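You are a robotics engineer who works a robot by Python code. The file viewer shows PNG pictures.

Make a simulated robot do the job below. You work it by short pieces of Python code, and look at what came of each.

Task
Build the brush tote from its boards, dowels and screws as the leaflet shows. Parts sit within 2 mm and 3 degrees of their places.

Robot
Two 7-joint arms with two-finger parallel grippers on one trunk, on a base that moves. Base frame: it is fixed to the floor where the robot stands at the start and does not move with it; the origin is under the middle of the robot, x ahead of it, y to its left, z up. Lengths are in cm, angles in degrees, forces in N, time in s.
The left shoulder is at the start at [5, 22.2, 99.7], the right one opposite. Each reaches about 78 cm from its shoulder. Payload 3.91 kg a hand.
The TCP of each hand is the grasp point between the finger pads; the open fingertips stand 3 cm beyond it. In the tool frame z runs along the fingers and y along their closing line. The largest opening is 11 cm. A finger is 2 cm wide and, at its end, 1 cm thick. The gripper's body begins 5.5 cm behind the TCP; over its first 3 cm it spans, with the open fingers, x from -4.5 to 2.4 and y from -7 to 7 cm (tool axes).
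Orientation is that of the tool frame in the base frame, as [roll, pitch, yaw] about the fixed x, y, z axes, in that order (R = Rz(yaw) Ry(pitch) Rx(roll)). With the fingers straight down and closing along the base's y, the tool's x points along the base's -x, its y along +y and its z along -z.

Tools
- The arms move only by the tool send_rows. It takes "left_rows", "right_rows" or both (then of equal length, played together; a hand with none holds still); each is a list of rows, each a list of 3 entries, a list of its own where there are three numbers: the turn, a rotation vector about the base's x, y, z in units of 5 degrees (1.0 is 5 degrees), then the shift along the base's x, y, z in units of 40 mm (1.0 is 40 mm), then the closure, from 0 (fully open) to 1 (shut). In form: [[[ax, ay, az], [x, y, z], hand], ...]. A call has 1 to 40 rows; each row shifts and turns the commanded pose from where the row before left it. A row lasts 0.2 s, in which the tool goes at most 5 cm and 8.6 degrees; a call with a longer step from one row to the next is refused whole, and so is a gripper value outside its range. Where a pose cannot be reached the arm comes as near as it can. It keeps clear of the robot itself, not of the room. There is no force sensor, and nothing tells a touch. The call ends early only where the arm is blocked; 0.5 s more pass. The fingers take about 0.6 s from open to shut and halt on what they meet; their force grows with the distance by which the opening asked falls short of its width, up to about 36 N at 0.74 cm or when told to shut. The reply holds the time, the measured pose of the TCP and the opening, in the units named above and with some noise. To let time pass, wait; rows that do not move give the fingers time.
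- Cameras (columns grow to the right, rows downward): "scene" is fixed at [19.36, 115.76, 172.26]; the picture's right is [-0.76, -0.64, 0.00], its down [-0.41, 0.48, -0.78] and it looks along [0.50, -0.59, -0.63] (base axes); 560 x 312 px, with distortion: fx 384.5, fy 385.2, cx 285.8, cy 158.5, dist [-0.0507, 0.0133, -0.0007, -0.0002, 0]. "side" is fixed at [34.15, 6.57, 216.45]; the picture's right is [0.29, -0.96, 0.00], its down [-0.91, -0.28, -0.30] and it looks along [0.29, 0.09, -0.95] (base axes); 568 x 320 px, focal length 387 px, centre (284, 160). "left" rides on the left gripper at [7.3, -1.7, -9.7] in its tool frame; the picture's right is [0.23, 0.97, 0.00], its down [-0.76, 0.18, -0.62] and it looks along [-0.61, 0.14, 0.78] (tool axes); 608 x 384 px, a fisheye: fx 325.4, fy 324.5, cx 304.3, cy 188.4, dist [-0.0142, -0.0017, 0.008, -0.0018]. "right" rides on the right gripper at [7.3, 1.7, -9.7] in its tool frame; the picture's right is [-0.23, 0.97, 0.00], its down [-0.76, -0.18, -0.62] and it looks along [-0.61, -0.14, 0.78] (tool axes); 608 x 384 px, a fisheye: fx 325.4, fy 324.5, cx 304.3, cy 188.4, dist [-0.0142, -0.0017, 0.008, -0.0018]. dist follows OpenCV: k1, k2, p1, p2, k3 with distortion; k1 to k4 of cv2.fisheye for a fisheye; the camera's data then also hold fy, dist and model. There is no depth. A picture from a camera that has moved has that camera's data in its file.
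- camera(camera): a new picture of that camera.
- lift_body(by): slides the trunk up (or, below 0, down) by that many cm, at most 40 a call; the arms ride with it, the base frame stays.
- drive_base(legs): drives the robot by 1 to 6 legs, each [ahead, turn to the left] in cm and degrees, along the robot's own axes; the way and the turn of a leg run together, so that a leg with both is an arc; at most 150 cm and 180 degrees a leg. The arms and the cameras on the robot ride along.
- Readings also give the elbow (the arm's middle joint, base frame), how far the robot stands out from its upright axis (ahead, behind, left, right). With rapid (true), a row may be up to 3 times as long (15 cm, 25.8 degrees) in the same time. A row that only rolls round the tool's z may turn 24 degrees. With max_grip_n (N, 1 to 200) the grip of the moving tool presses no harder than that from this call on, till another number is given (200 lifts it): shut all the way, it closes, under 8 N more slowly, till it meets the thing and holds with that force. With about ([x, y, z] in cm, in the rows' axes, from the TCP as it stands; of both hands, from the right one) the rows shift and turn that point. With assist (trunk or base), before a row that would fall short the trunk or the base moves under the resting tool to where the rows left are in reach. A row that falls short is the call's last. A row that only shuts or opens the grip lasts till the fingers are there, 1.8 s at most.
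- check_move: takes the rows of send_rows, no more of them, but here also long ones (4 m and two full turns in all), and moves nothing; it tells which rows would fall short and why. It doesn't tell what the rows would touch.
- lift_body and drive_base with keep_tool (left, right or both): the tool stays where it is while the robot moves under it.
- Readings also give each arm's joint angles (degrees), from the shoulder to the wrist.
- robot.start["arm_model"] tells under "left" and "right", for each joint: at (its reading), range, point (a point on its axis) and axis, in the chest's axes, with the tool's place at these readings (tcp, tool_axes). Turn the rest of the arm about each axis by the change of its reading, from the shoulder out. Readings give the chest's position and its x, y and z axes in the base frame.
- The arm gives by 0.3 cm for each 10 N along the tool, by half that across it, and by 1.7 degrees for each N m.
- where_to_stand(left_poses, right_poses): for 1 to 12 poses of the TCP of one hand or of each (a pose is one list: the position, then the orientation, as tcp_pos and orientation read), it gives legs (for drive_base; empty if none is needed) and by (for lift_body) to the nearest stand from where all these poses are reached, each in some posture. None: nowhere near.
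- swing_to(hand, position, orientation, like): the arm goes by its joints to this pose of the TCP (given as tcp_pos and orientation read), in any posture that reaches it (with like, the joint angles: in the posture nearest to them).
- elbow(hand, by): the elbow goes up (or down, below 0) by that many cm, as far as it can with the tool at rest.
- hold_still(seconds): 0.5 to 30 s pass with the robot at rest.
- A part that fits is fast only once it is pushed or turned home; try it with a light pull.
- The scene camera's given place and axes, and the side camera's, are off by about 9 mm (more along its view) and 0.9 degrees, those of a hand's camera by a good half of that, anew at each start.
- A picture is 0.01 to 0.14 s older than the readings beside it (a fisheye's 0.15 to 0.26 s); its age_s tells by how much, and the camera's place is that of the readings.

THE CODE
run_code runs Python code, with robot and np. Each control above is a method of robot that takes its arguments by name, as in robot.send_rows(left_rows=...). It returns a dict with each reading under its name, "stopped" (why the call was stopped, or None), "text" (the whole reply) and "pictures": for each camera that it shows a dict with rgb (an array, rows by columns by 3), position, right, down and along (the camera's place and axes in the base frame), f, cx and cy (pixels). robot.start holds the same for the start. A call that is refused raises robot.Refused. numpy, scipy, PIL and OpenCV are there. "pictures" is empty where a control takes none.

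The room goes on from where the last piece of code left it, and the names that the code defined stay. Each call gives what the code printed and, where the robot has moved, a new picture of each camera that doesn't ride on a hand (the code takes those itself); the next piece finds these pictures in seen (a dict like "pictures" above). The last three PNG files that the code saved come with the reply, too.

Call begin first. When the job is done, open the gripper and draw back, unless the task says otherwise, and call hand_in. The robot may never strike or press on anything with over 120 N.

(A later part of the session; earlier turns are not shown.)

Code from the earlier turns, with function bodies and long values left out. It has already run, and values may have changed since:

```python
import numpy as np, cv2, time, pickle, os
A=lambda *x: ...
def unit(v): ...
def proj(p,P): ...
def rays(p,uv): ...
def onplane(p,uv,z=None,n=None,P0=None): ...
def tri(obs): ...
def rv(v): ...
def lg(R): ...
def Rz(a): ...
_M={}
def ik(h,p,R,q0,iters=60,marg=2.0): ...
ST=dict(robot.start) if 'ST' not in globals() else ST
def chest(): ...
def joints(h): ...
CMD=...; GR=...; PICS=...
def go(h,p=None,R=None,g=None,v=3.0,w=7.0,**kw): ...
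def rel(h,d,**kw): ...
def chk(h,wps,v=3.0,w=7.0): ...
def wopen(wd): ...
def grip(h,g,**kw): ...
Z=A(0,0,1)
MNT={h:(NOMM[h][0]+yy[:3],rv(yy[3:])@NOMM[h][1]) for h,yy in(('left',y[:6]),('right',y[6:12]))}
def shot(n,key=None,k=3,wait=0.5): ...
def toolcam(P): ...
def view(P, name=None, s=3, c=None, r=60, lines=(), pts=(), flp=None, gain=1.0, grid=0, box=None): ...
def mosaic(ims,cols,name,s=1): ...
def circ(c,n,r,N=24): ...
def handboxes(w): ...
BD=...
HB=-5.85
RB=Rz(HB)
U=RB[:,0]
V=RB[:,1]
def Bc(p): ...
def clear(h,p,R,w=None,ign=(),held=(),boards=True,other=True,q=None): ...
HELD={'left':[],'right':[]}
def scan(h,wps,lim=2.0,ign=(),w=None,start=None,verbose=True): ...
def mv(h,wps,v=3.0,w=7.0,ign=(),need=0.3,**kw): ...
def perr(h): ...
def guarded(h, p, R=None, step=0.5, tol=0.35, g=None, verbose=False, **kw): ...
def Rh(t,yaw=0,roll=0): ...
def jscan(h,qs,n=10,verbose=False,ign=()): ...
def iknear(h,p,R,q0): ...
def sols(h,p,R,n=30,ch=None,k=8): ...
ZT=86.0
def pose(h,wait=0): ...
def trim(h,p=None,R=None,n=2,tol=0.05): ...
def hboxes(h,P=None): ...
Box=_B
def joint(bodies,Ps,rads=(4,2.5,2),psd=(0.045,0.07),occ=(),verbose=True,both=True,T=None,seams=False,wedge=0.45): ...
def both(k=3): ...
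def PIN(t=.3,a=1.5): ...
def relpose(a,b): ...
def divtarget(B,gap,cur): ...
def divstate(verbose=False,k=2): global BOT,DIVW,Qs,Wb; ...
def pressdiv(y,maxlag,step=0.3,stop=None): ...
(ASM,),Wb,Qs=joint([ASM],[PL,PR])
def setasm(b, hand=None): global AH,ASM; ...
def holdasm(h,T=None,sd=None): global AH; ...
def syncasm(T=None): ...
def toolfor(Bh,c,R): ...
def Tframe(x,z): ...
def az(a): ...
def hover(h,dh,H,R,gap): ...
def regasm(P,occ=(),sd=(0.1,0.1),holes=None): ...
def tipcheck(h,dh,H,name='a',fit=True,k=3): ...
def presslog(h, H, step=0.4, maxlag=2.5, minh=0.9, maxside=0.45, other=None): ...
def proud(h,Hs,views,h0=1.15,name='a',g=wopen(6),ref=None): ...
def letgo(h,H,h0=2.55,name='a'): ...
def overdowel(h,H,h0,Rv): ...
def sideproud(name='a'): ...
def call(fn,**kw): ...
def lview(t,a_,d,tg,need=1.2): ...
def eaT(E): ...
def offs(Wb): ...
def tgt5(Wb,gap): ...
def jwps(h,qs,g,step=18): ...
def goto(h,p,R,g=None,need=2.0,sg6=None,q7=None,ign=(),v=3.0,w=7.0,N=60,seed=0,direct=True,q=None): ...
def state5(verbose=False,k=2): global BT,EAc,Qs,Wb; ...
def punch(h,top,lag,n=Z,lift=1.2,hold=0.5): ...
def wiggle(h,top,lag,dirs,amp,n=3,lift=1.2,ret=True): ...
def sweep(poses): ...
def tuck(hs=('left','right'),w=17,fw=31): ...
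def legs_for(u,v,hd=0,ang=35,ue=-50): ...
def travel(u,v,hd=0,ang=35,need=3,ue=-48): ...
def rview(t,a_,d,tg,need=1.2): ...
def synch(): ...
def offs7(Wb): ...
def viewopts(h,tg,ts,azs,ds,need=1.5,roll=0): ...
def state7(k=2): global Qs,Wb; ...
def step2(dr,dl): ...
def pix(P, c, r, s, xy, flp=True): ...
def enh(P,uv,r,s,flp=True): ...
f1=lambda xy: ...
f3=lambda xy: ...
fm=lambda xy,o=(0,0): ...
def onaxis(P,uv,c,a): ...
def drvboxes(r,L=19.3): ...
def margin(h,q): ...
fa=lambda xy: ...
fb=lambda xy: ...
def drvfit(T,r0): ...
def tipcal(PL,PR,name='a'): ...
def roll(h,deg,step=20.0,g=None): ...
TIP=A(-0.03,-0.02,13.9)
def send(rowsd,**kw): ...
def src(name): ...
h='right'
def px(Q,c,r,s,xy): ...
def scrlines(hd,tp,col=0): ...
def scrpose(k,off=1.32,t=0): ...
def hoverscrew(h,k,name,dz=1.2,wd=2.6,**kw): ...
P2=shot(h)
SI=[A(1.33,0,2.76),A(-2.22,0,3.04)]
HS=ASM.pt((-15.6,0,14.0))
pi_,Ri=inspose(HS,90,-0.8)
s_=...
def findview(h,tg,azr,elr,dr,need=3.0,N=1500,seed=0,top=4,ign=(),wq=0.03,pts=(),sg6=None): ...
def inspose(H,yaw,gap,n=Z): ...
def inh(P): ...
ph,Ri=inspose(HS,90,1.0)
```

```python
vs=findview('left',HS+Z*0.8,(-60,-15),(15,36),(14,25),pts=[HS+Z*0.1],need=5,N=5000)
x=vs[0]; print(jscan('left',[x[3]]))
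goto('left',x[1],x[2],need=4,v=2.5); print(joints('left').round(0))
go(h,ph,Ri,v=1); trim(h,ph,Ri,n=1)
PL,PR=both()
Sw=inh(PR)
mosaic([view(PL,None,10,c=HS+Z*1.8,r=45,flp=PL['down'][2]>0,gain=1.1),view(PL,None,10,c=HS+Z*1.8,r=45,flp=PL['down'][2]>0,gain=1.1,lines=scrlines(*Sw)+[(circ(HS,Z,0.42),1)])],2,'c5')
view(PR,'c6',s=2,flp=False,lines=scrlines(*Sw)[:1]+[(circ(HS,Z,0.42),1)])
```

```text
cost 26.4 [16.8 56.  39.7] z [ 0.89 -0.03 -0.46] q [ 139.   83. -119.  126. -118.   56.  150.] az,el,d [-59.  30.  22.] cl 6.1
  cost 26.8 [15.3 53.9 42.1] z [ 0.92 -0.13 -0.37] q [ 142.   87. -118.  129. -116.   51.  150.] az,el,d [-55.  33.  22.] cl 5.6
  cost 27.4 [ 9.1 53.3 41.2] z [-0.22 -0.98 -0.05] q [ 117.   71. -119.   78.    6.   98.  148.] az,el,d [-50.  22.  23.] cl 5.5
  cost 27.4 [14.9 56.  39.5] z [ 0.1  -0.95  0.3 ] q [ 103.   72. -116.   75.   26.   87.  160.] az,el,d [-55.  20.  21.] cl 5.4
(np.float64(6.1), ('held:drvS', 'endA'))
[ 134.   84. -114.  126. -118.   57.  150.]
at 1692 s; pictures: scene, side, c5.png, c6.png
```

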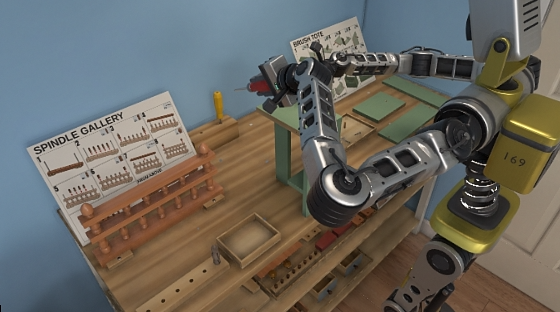

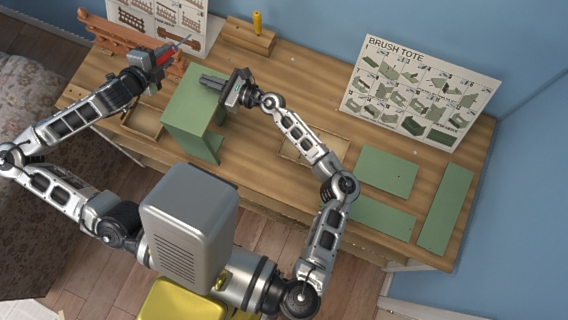

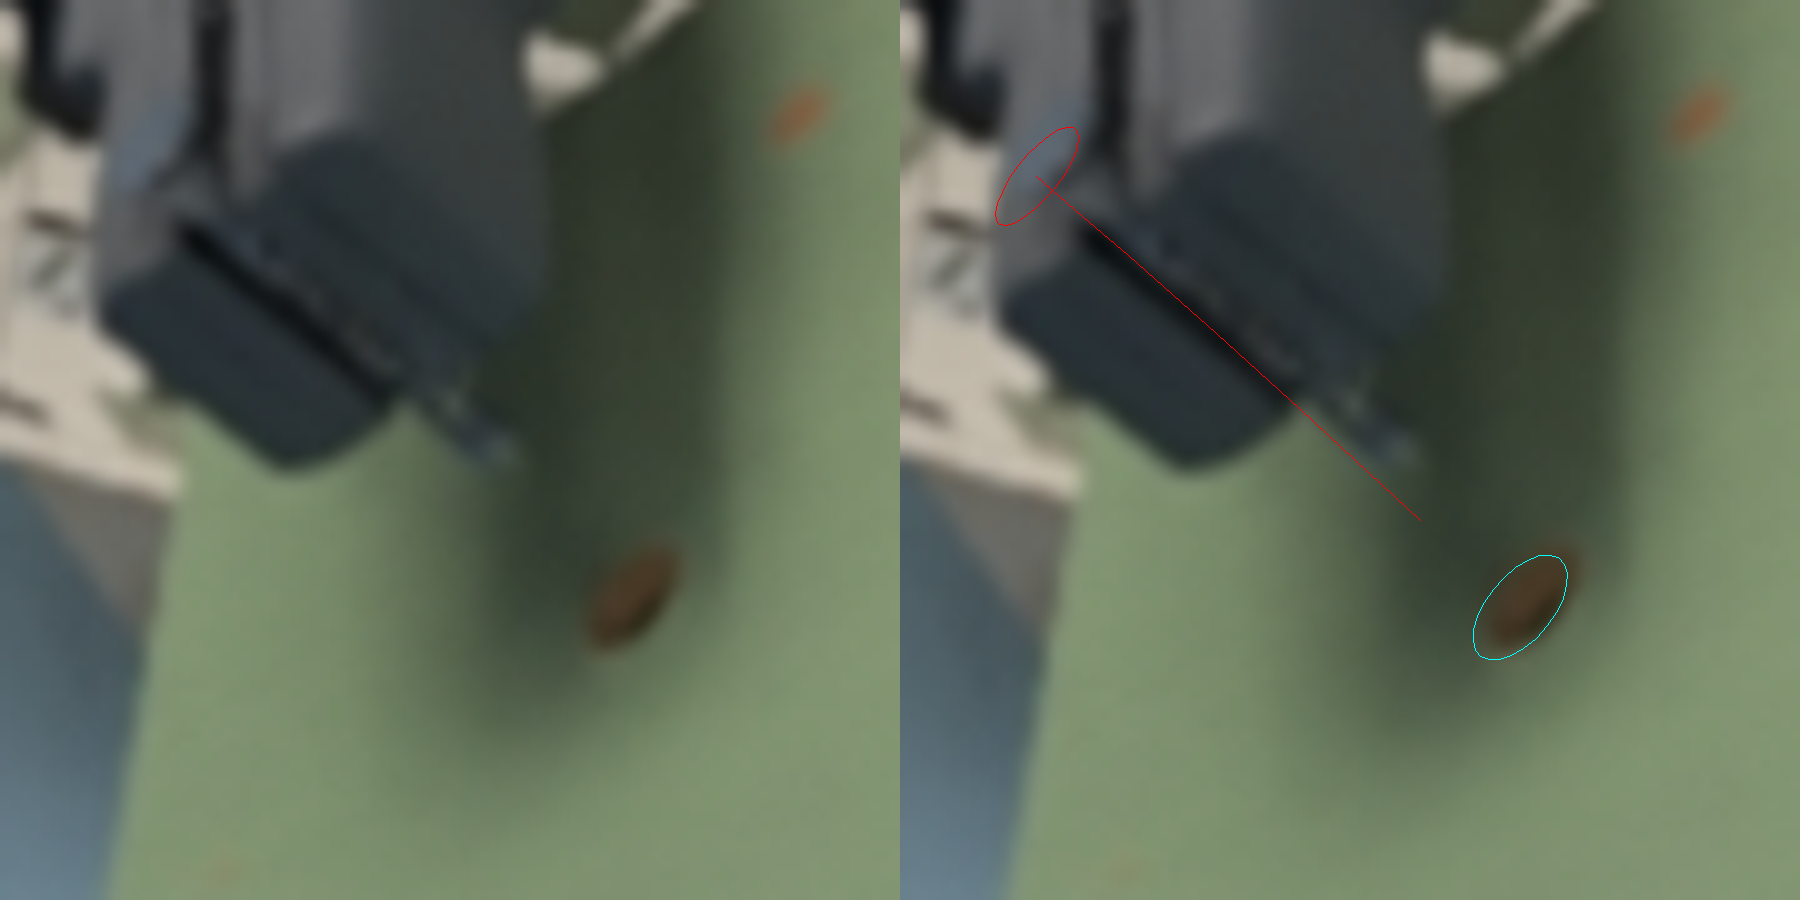

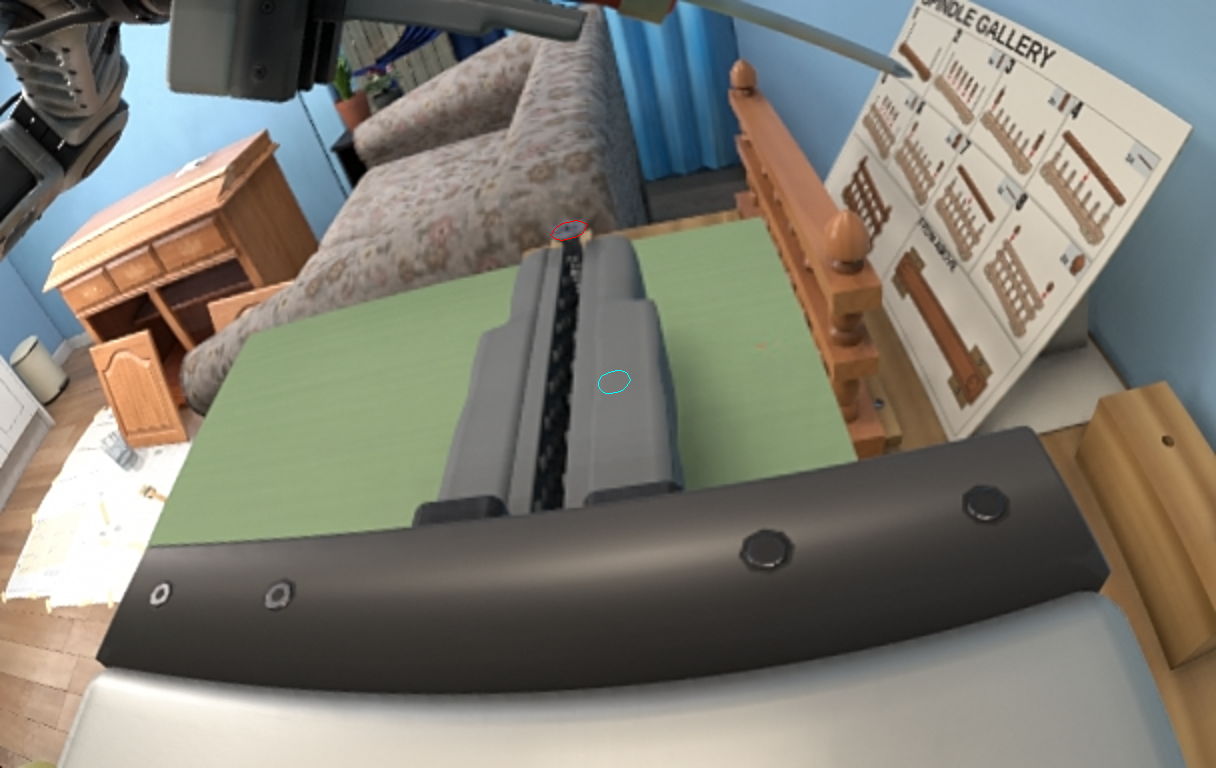

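```python
fl=PL['down'][2]>0; print(fl)
def px2(Q,c,r,s,xy,flp):
    rx,ry=(r,r) if np.isscalar(r) else r
    return px(Q,c,r,s,(2*rx*s-xy[0],2*ry*s-xy[1]) if flp else xy)
cc=HS+Z*1.8
uh=px2(PL,cc,45,10,(633,598),fl); ut=px2(PL,cc,45,10,(520,466),fl); ud=px2(PL,cc,45,10,(150,150),fl)
off=uh-proj(PL,HS)[0]; print('hole offset px',off)
pR,RR=PR['tool']
for nm,u in (('head',ud),('tip',ut)):
    for o in (0,1):
        X=onplane(PL,u-off*o,n=RR[:,1],P0=pR)[0]; print(nm,o,RR.T@(X-pR))
for nm,u,xx in (('head',ud,1.33),('tip',ut,-2.17)):
    X=onplane(PL,u-off,n=RR[:,0],P0=pR+RR[:,0]*xx)[0]; print(nm,'x-plane',RR.T@(X-pR))
```

```text
True
hole offset px [-1.31  0.93]
head 0 [ 1.24 -0.    2.41]
head 1 [1.34 0.   2.6 ]
tip 0 [-2.23 -0.    2.52]
tip 1 [-2.09  0.    2.72]
head x-plane [1.33 0.01 2.58]
tip x-plane [-2.17  0.07  2.61]
at 1692 s; pictures: none, as the robot has not moved
```

```python
SI=[A(1.35,0,2.68),A(-2.15,0,2.74)]
ph,Ri=inspose(HS,90,0.15); go(h,ph+Z*0.8,Ri,v=1); go(h,ph,Ri,v=0.5); trim(h,ph,Ri,n=1)
def lookins(name,H,s=14,r=30,dz=1.0):
    PL=shot('left'); T=pose('right'); Sw=[T[0]+T[1]@x for x in SI]; f=PL['down'][2]>0
    mosaic([view(PL,None,s,c=H+Z*dz,r=r,flp=f,gain=1.6),view(PL,None,s,c=H+Z*dz,r=r,flp=f,gain=1.6,lines=scrlines(*Sw)+[(circ(H,Z,0.42),1)])],2,name); return PL
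PL=lookins('c7',HS)
```

```text
at 1695 s; pictures: scene, side, c7.png
```

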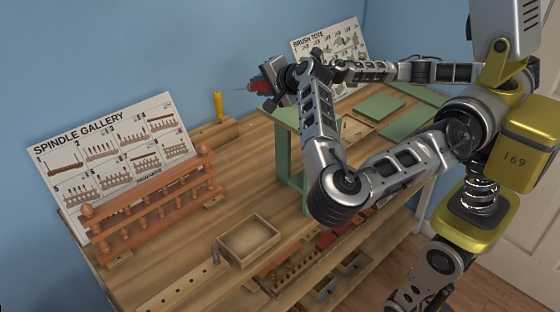

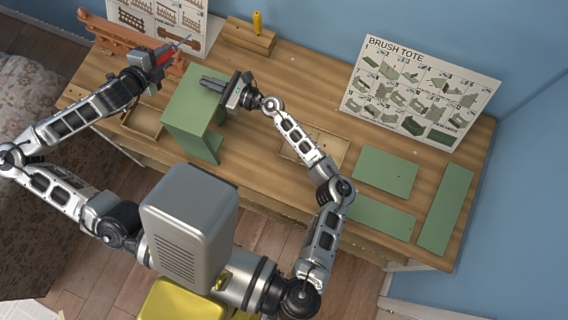

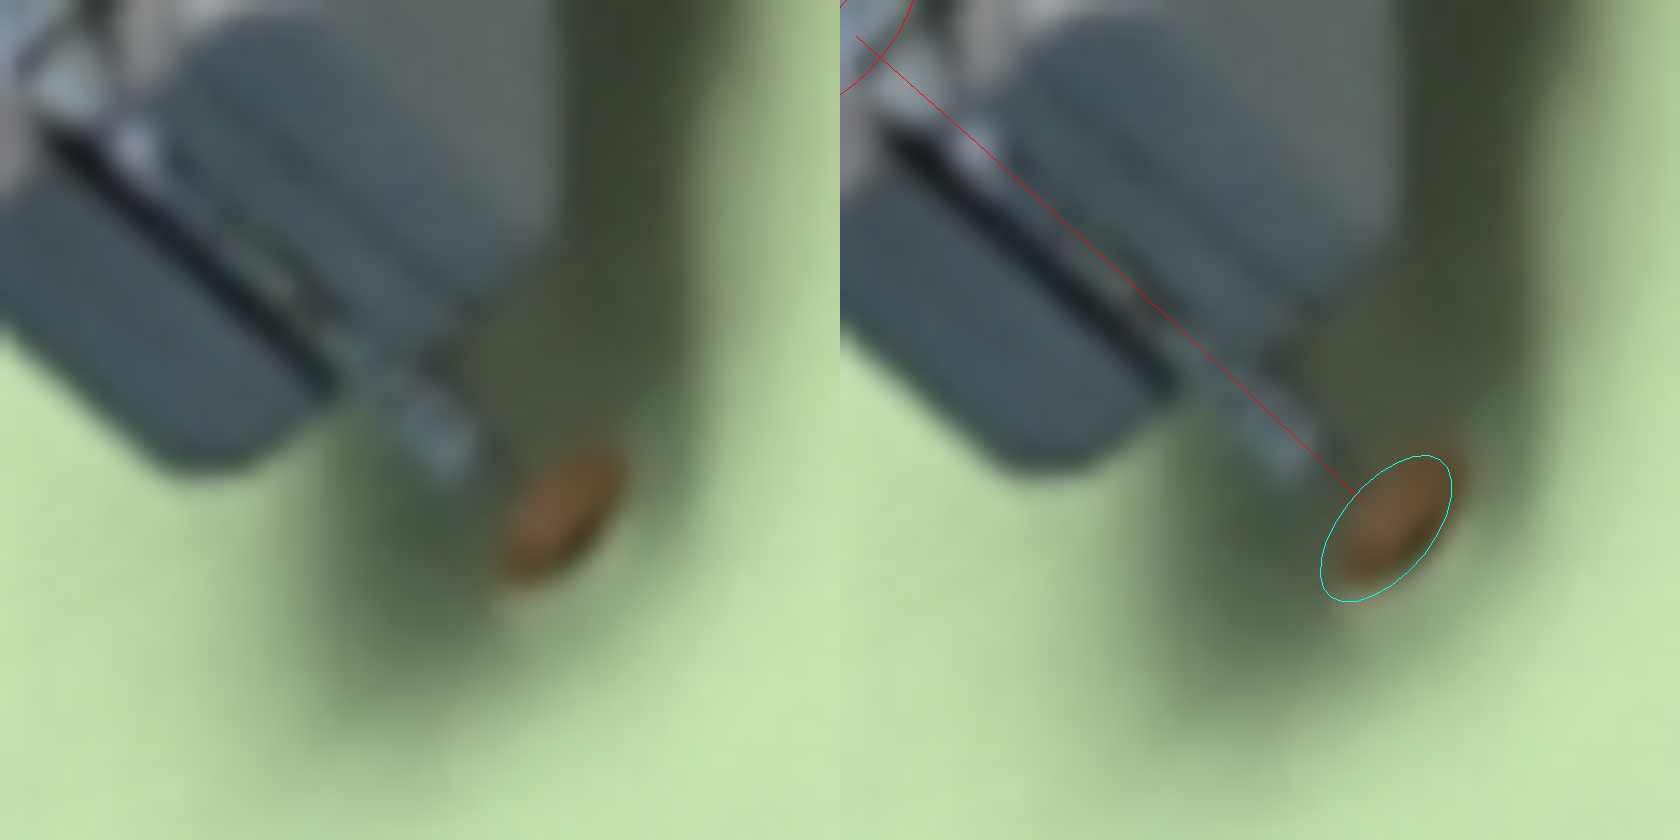

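```python
dl=(U*-0.86+V*-0.51)*0.08
p1,Ri=inspose(HS+dl,90,0.15); go(h,p1,Ri,v=0.5)
p2,_=inspose(HS+dl,90,-0.9); e0=perr(h)
ok=guarded(h,p2,Ri,step=0.18,tol=0.12,verbose=True); print(ok,(perr(h)-e0)@RB)
PL=lookins('c8',HS,s=12,r=35); P=shot(h,wait=0); view(P,'c9',s=8,c=inh(P)[0],r=50,flp=False,lines=scrlines(*inh(P))[:1])
```

```text
lag [0.02, -0.12, 0.05, -0.07, 0.05, 0.01]
True [0.01 0.07 0.01]
at 1699 s; pictures: scene, side, c8.png, c9.png
```

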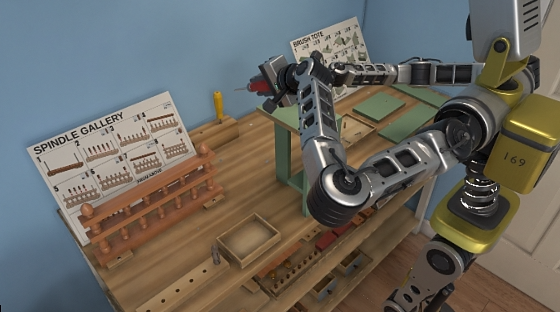

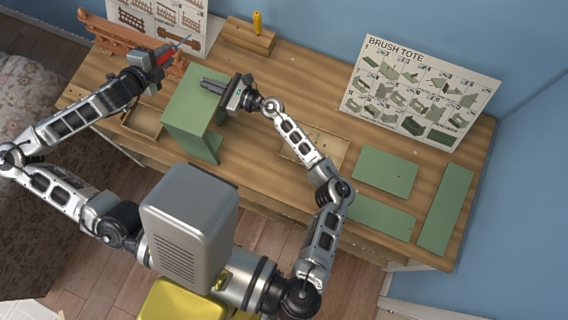

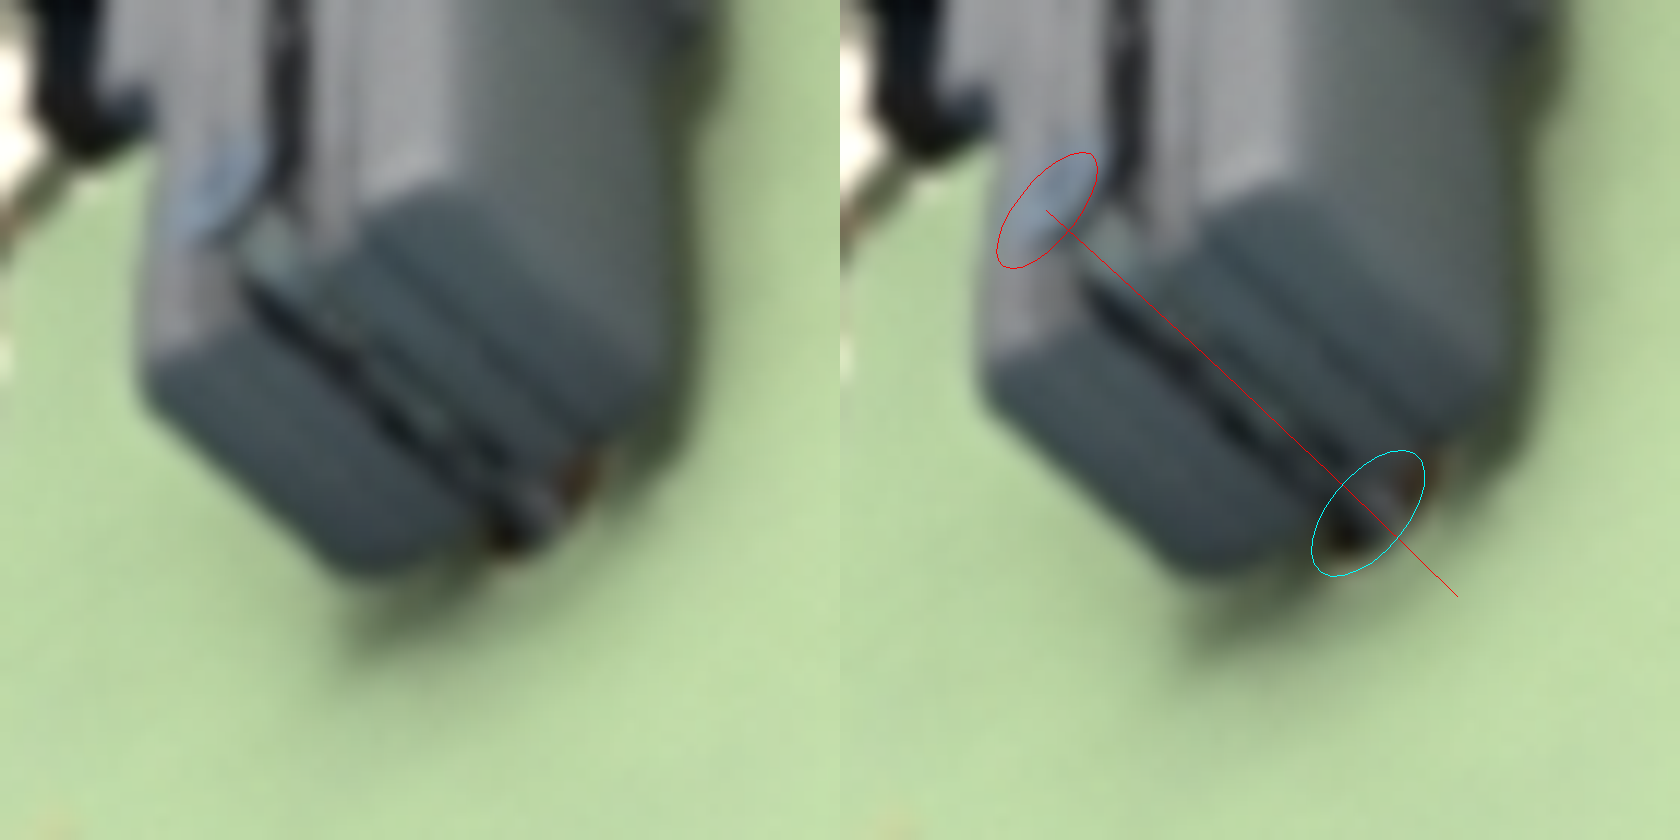

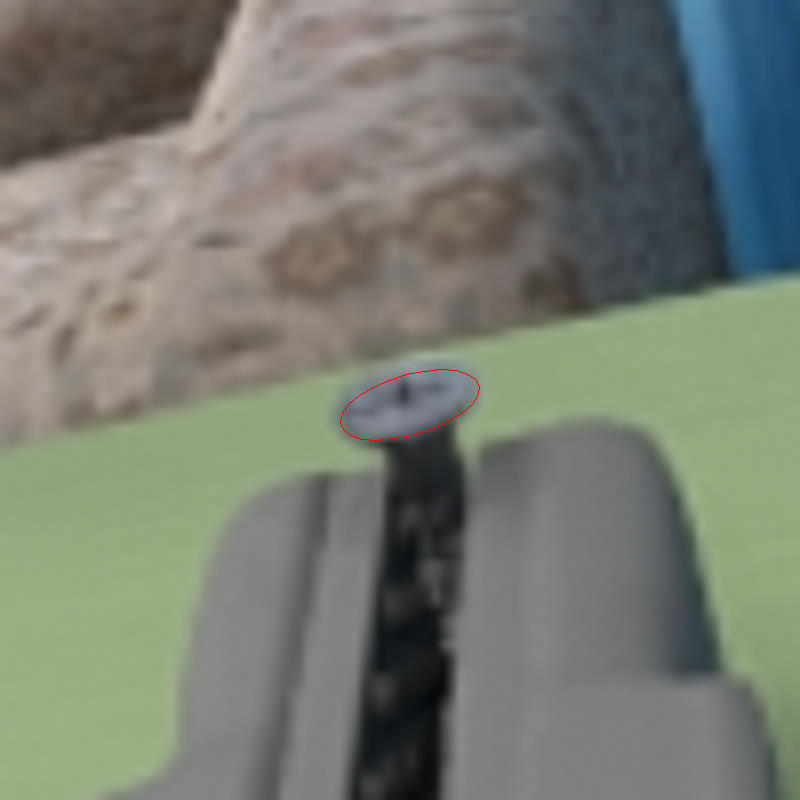

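```python
grip(h,wopen(1.4)); PLa=shot('left')
go(h,CMD[h][0]-V*2.0+Z*0.5,Ri,g=wopen(4.5),v=1)
PL,PR=both()
f=PL['down'][2]>0; ln=scrlines(HS+Z*1.9,HS)+[(circ(HS,Z,0.42),1)]
mosaic([view(PLa,None,10,c=HS+Z,r=30,flp=f,gain=1.4),view(PL,None,10,c=HS+Z,r=30,flp=f,gain=1.4,lines=ln),view(PR,None,10,c=HS+Z,r=30,flp=False,gain=1.2,lines=ln)],3,'d1')
```

```text
at 1701 s; pictures: scene, side, d1.png
```

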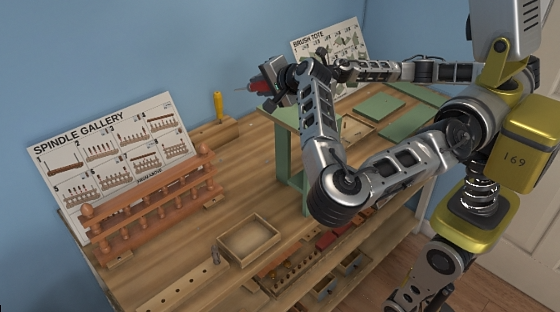

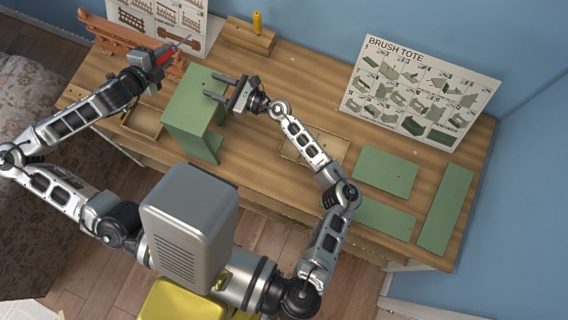

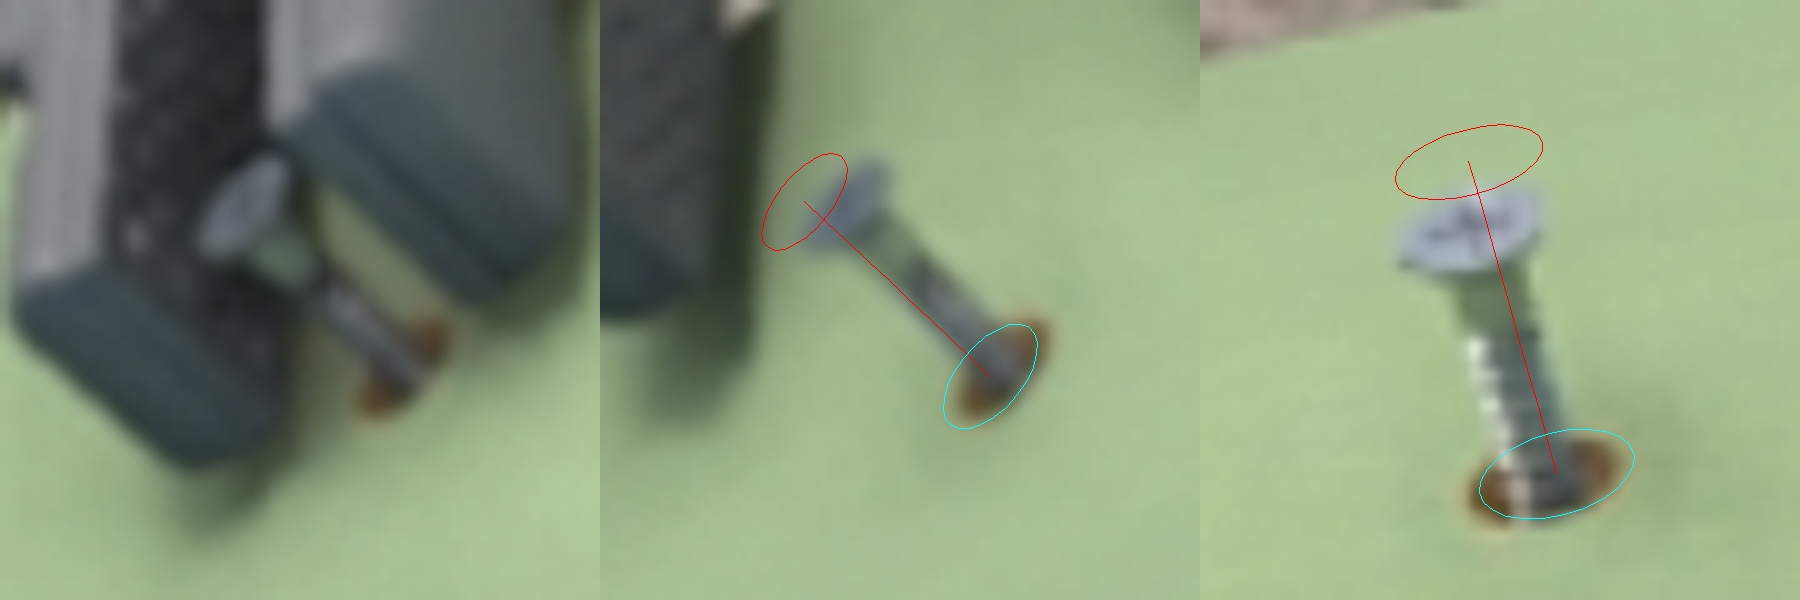

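```python
uL=px2(PL,HS+Z,30,10,(849-600,207),True); uR=px2(PR,HS+Z,30,10,(1470-1200,230),False)
hL=px2(PL,HS+Z,30,10,(1004-600,369),True); hR=px2(PR,HS+Z,30,10,(1547-1200,482),False)
X,e=tri([(PL,uL),(PR,uR)]); Y,e2=tri([(PL,hL),(PR,hR)]); print('head',Bc(X),e,'hole',Bc(Y),e2)
HEAD=X.copy(); HS2=Y.copy()
Rg=np.array([-ASM.R[:,0],np.cross(ASM.R[:,1],-ASM.R[:,0]),ASM.R[:,1]]).T
pg=ASM.pt((-12.3,-1.7,15.5)); print(Bc(pg))
wps=[(CMD[h][0]-V*5.5,Ri,wopen(7.5)),(pg-V*8.5,Rg,None),(pg,Rg,None)]
mv(h,wps,v=1.5); trim(h,pg,Rg,n=1)
P=shot(h); view(P,'d2',s=2,flp=False,lines=ASM.lines(P)+scrlines(HEAD,HS2,1))
```

```text
head [17.67 46.94 31.2 ] [0.32, 0.42] hole [17.68 47.06 29.57] [0.29, 0.37]
[19.26 45.42 26.3 ]
  near: fing/endA 0.7@2, body/endA 0.7@2, fing/handle 1.0@2
at 1706 s; pictures: scene, side, d2.png
```

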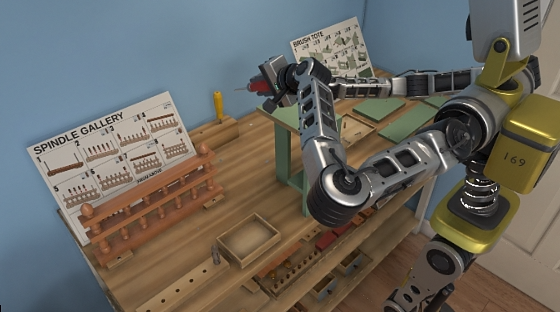

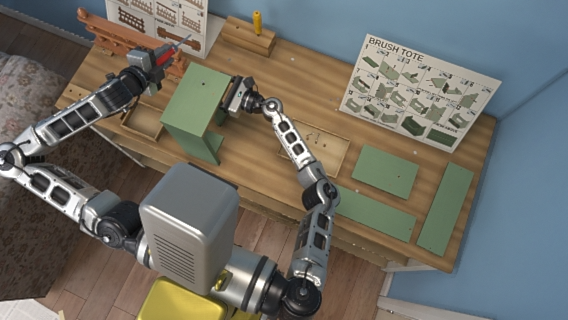

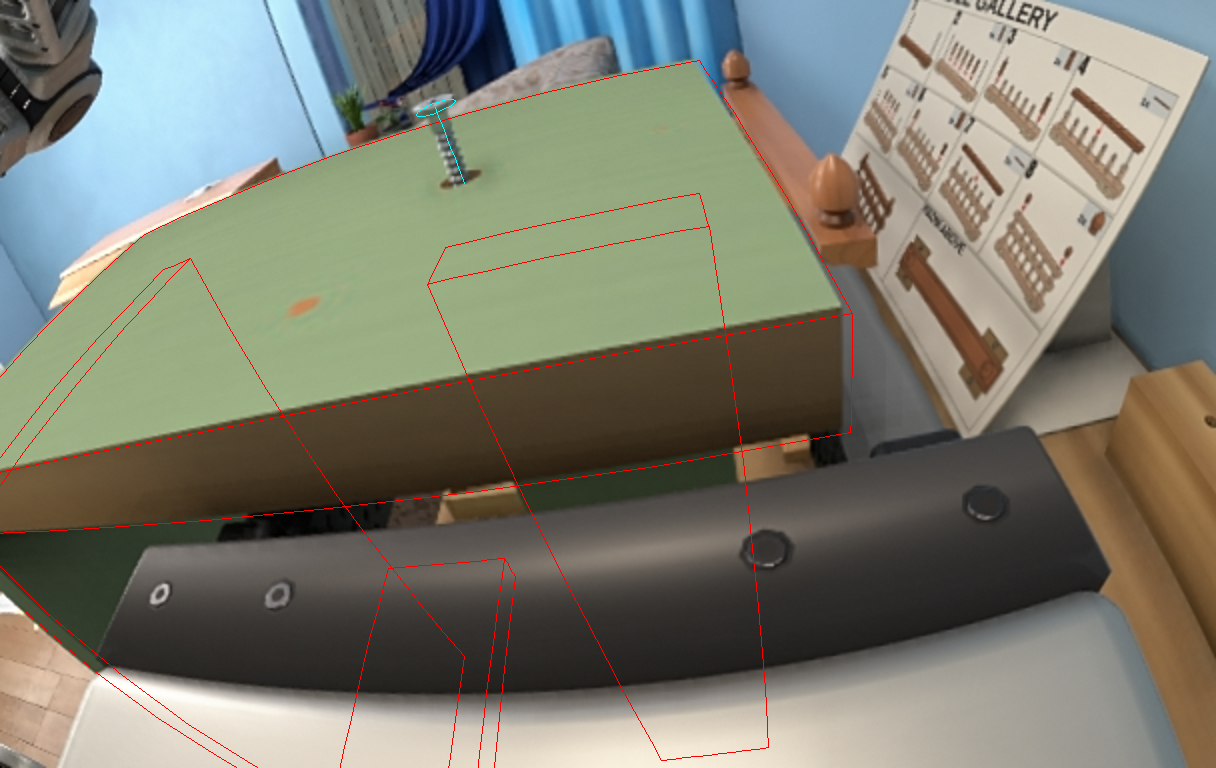

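```python
b=ASM; b.sd=PIN(.3,1); L_,Wb,Qs=joint([b],[P]); 
du=((Wb[0].pt((-12.3,0,15.5))-b.pt((-12.3,0,15.5)))-(Qs[0]['tool'][0]-P['tool'][0]))@U; print(du)
go(h,pg+U*du,Rg,g=wopen(6.3),v=0.5); e0=perr(h)
grip(h,1.0,max_grip_n=15); grip(h,1.0,max_grip_n=200); print(ST['right_grip_width'],(perr(h)-e0)@RB)
Rd=Rh(0,-54); pd=HEAD-Rd@TIP
print(chk('left',[(pd+Z*3+V*8,Rd,None),(pd+Z*1.0,Rd,None)]))
print(scan('left',[(CMD['left'][0]+Z*6,CMD['left'][1],None),(pd+Z*3+V*8,Rd,None),(pd+Z*1.0,Rd,None)]))
print(iknear('left',pd+Z,Rd,A(143,28,-133,67,-45,99,150)).round(0))
```

```text
body 0 d [-0.07 -0.    0.03 -0.08 -0.14  0.06] sd [0.05 0.02 0.05 0.07 0.08 0.07] n [170]
  pics [array([ 0.  ,  0.02, -0.  ,  0.03, -0.  , -0.03])] score 67
-0.1037736083677241
5.48 [0.01 0.04 0.02]
every row is in reach
2.789100772535943
[ 143.   27. -133.   66.  -45.   99.  150.]
at 1708 s; pictures: scene, side
```

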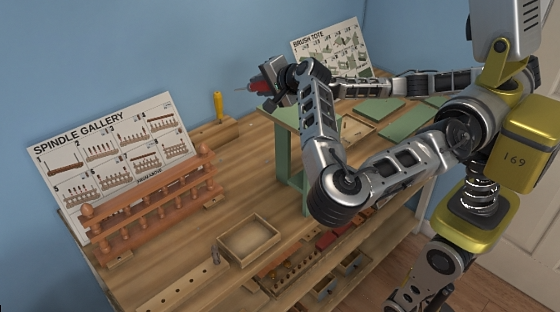

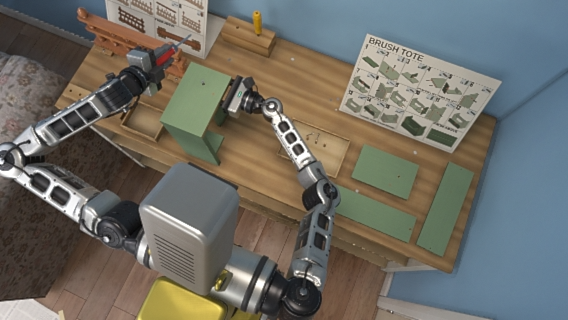

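```python
l='left'
mv(l,[(CMD[l][0]+Z*6,CMD[l][1],None),(pd+Z*3+V*8,Rd,None),(pd+Z*2.5,Rd,None)],v=2); print(joints(l).round(0))
rows=[[[0,0,-20/5],[0,0,0],GR[l]] for i in range(15)]
print(robot.check_move(left_rows=rows)['text'])
go(l,pd+Z*0.8,Rd,v=1); trim(l,pd+Z*0.8,Rd,n=1)
PL,PR=both(); tp=PL['tool'][0]+PL['tool'][1]@TIP
def dview(PL,PR,H,name,r=30,s=14,lines=(),pts=(),gain=1.3):
    mosaic([view(Q,None,s,c=H,r=r,flp=False,gain=gain,lines=lines,pts=pts,grid=10) for Q in (PL,PR)],2,name)
dview(PL,PR,HEAD+Z*0.3,'d3',pts=[tp,HEAD]); print(joints(l).round(0))
```

```text
[ 137.   30. -118.   63.  -54.  107.  154.]
every row is in reach
[ 136.   32. -118.   66.  -55.  105.  155.]
at 1715 s; pictures: scene, side, d3.png
```

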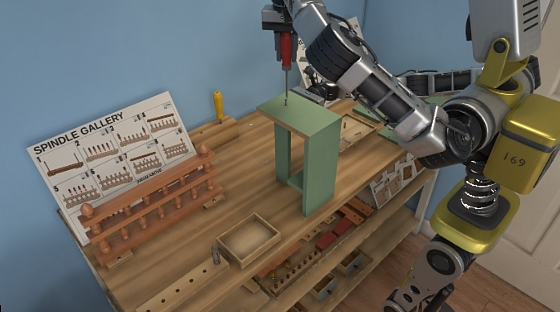

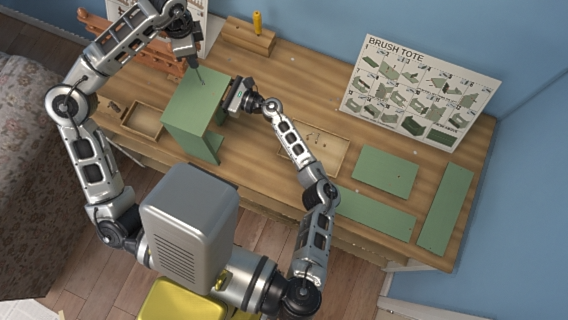

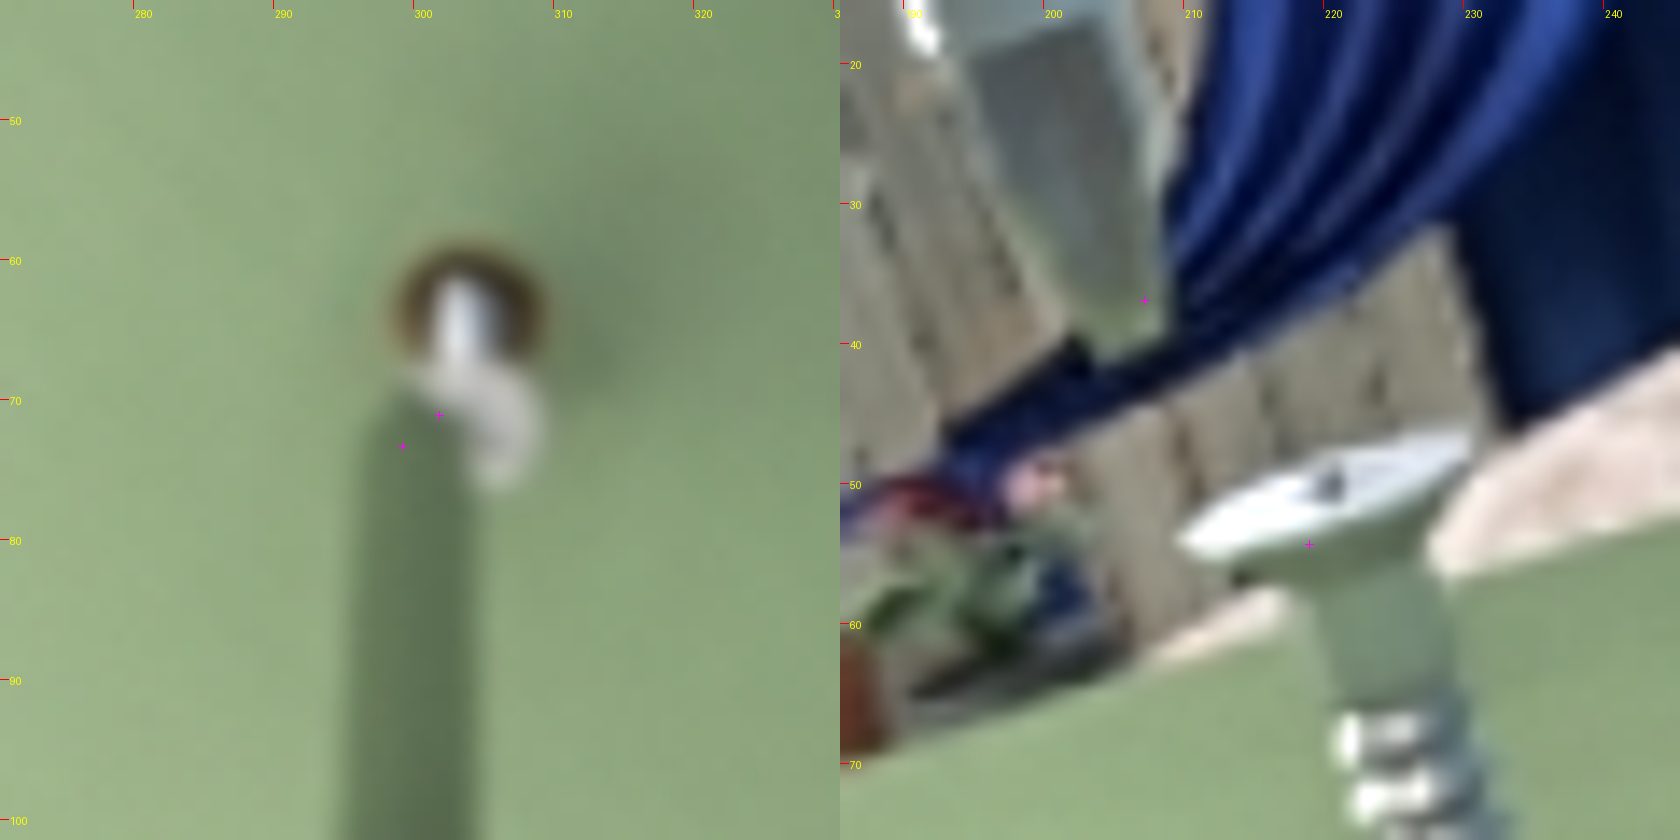

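```python
Xh,e=tri([(PL,A(303.8,71.9)),(PR,A(220.2,50.3))]); Xt,e2=tri([(PL,A(300.2,70.2)),(PR,A(206.3,40.7))])
print(Bc(Xh),e,Bc(Xt),e2,(Xh-Xt)@RB,'model tip',Bc(tp))
d=Xh-Xt; HEAD=Xh
pc_=CMD[l][0]+d    # commanded pose that puts the tip's end on the head's top face
go(l,pc_+Z*0.2,Rd,v=0.5)
PL,PR=both(); dview(PL,PR,HEAD+Z*0.2,'d4')
```

```text
[17.75 47.03 31.32] [0.29, 0.59] [17.36 47.03 31.84] [0.24, 0.48] [ 0.39 -0.   -0.51] model tip [17.48 46.86 31.98]
at 1716 s; pictures: scene, side, d4.png
```

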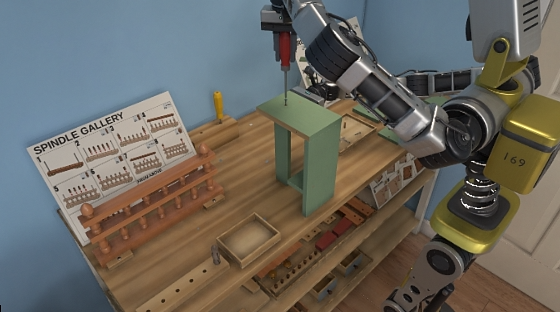

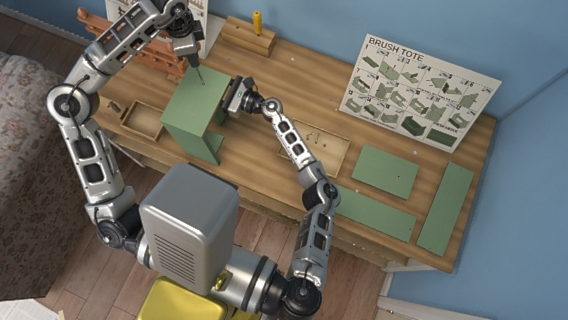

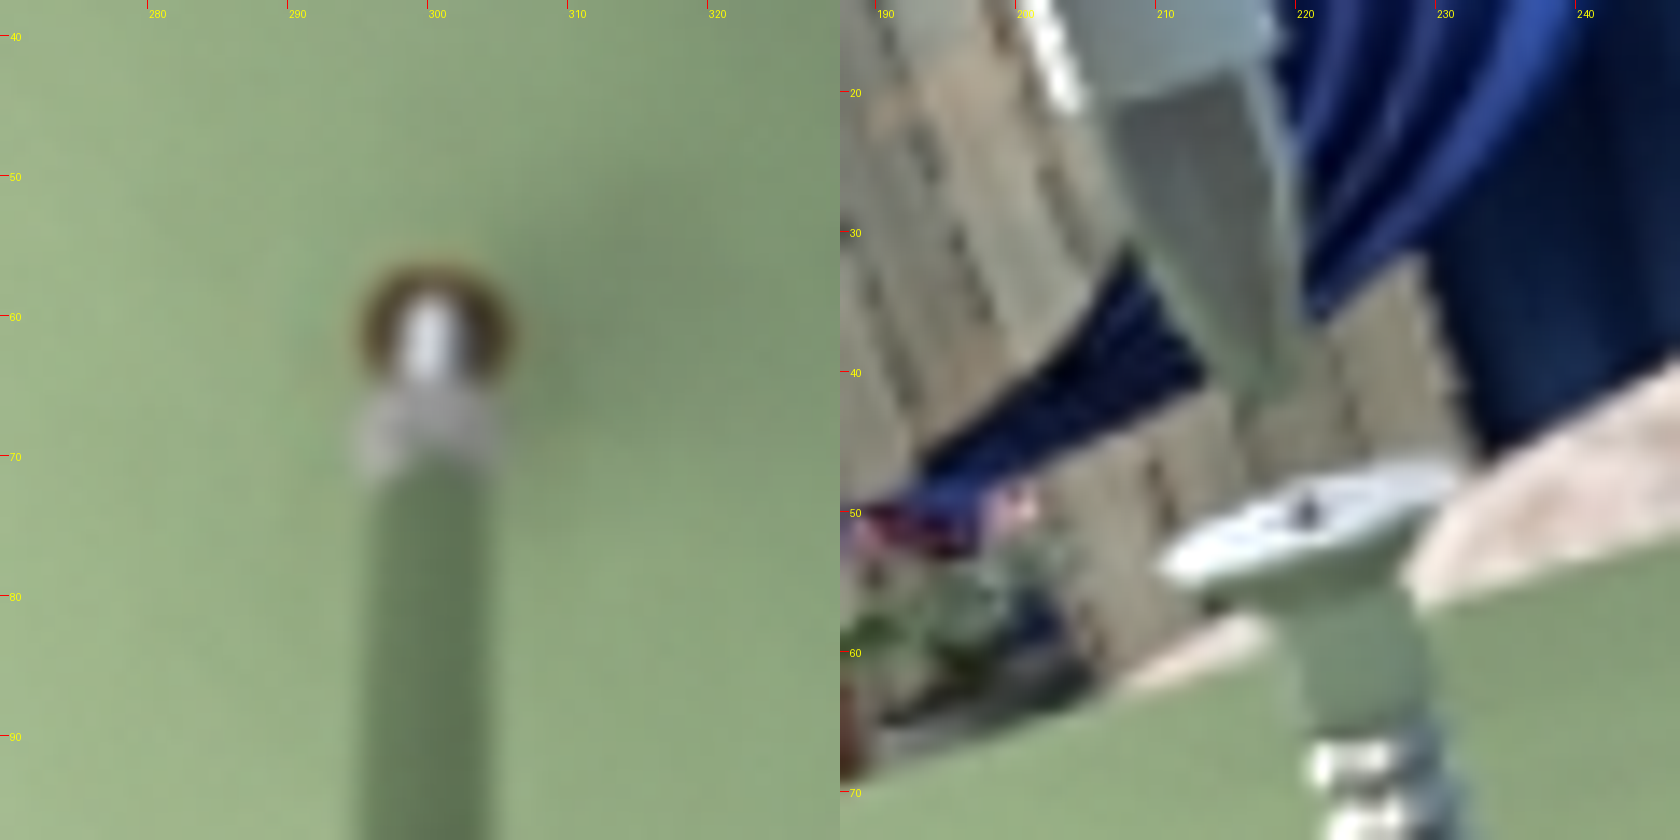

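```python
E0=perr(l).copy(); ims=[]
def zlog(): 
    T=pose(l); e=(perr(l)-E0)@RB; return e,Bc(T[0]+T[1]@TIP)
for i in range(6):
    rel(l,-Z*0.18,v=0.5); e,t=zlog(); print(i,e,t)
    if i in(1,3,5) or e[2]>0.3:
        P=shot(h,k=2,wait=0.5); ims.append(view(P,None,10,c=HEAD-Z*0.3,r=(30,40),flp=False,gain=1.3,grid=10))
    if e[2]>0.3: break
mosaic(ims[-3:],3,'d5')
```

```text
0 [ 0.12  0.03 -0.13] [17.97 46.81 31.43]
1 [ 0.15  0.01 -0.03] [18.01 46.79 31.39]
2 [0.12 0.   0.14] [17.99 46.78 31.38]
3 [-0.01 -0.    0.36] [17.91 46.74 31.39]
at 1719 s; pictures: scene, side, d5.png
```

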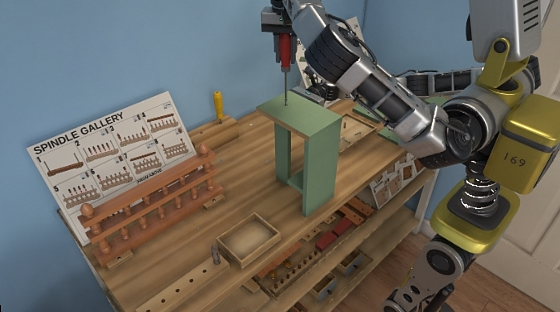

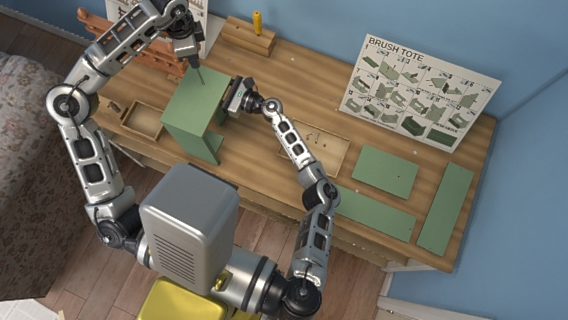

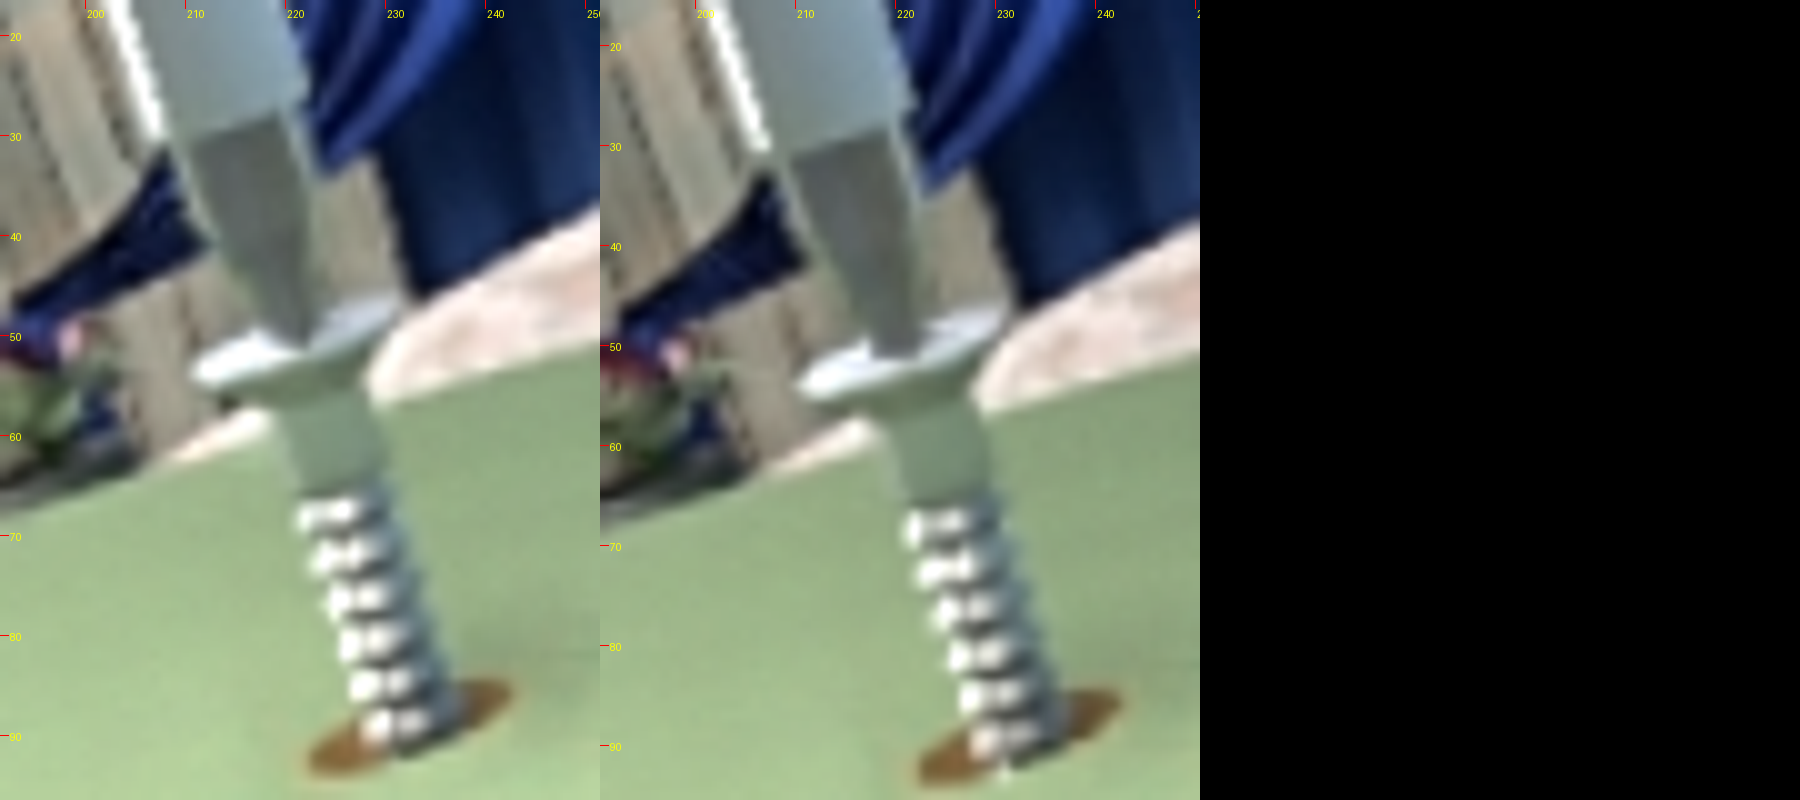

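```python
ims=[]
for i in range(6):
    roll(l,15,step=7.5); e,t=zlog(); print(i,e,t,joints(l)[6].round(1))
    P=shot(h,k=2,wait=0.5); ims.append(view(P,None,8,c=HEAD-Z*0.3,r=(30,40),flp=False,gain=1.3,grid=10))
mosaic(ims,3,'d6')
```

```text
0 [-0.05  0.    0.36] [17.91 46.79 31.39] 141.0
1 [-0.28 -0.04  0.19] [17.72 46.75 31.18] 126.5
2 [-0.2   0.02  0.09] [17.73 46.81 31.13] 111.8
3 [-0.22  0.06  0.09] [17.66 46.94 31.12] 97.0
4 [-0.22  0.05  0.08] [17.74 46.95 31.09] 82.8
5 [-0.03 -0.16  0.13] [17.77 46.9  31.15] 68.2
at 1727 s; pictures: scene, side, d6.png
```

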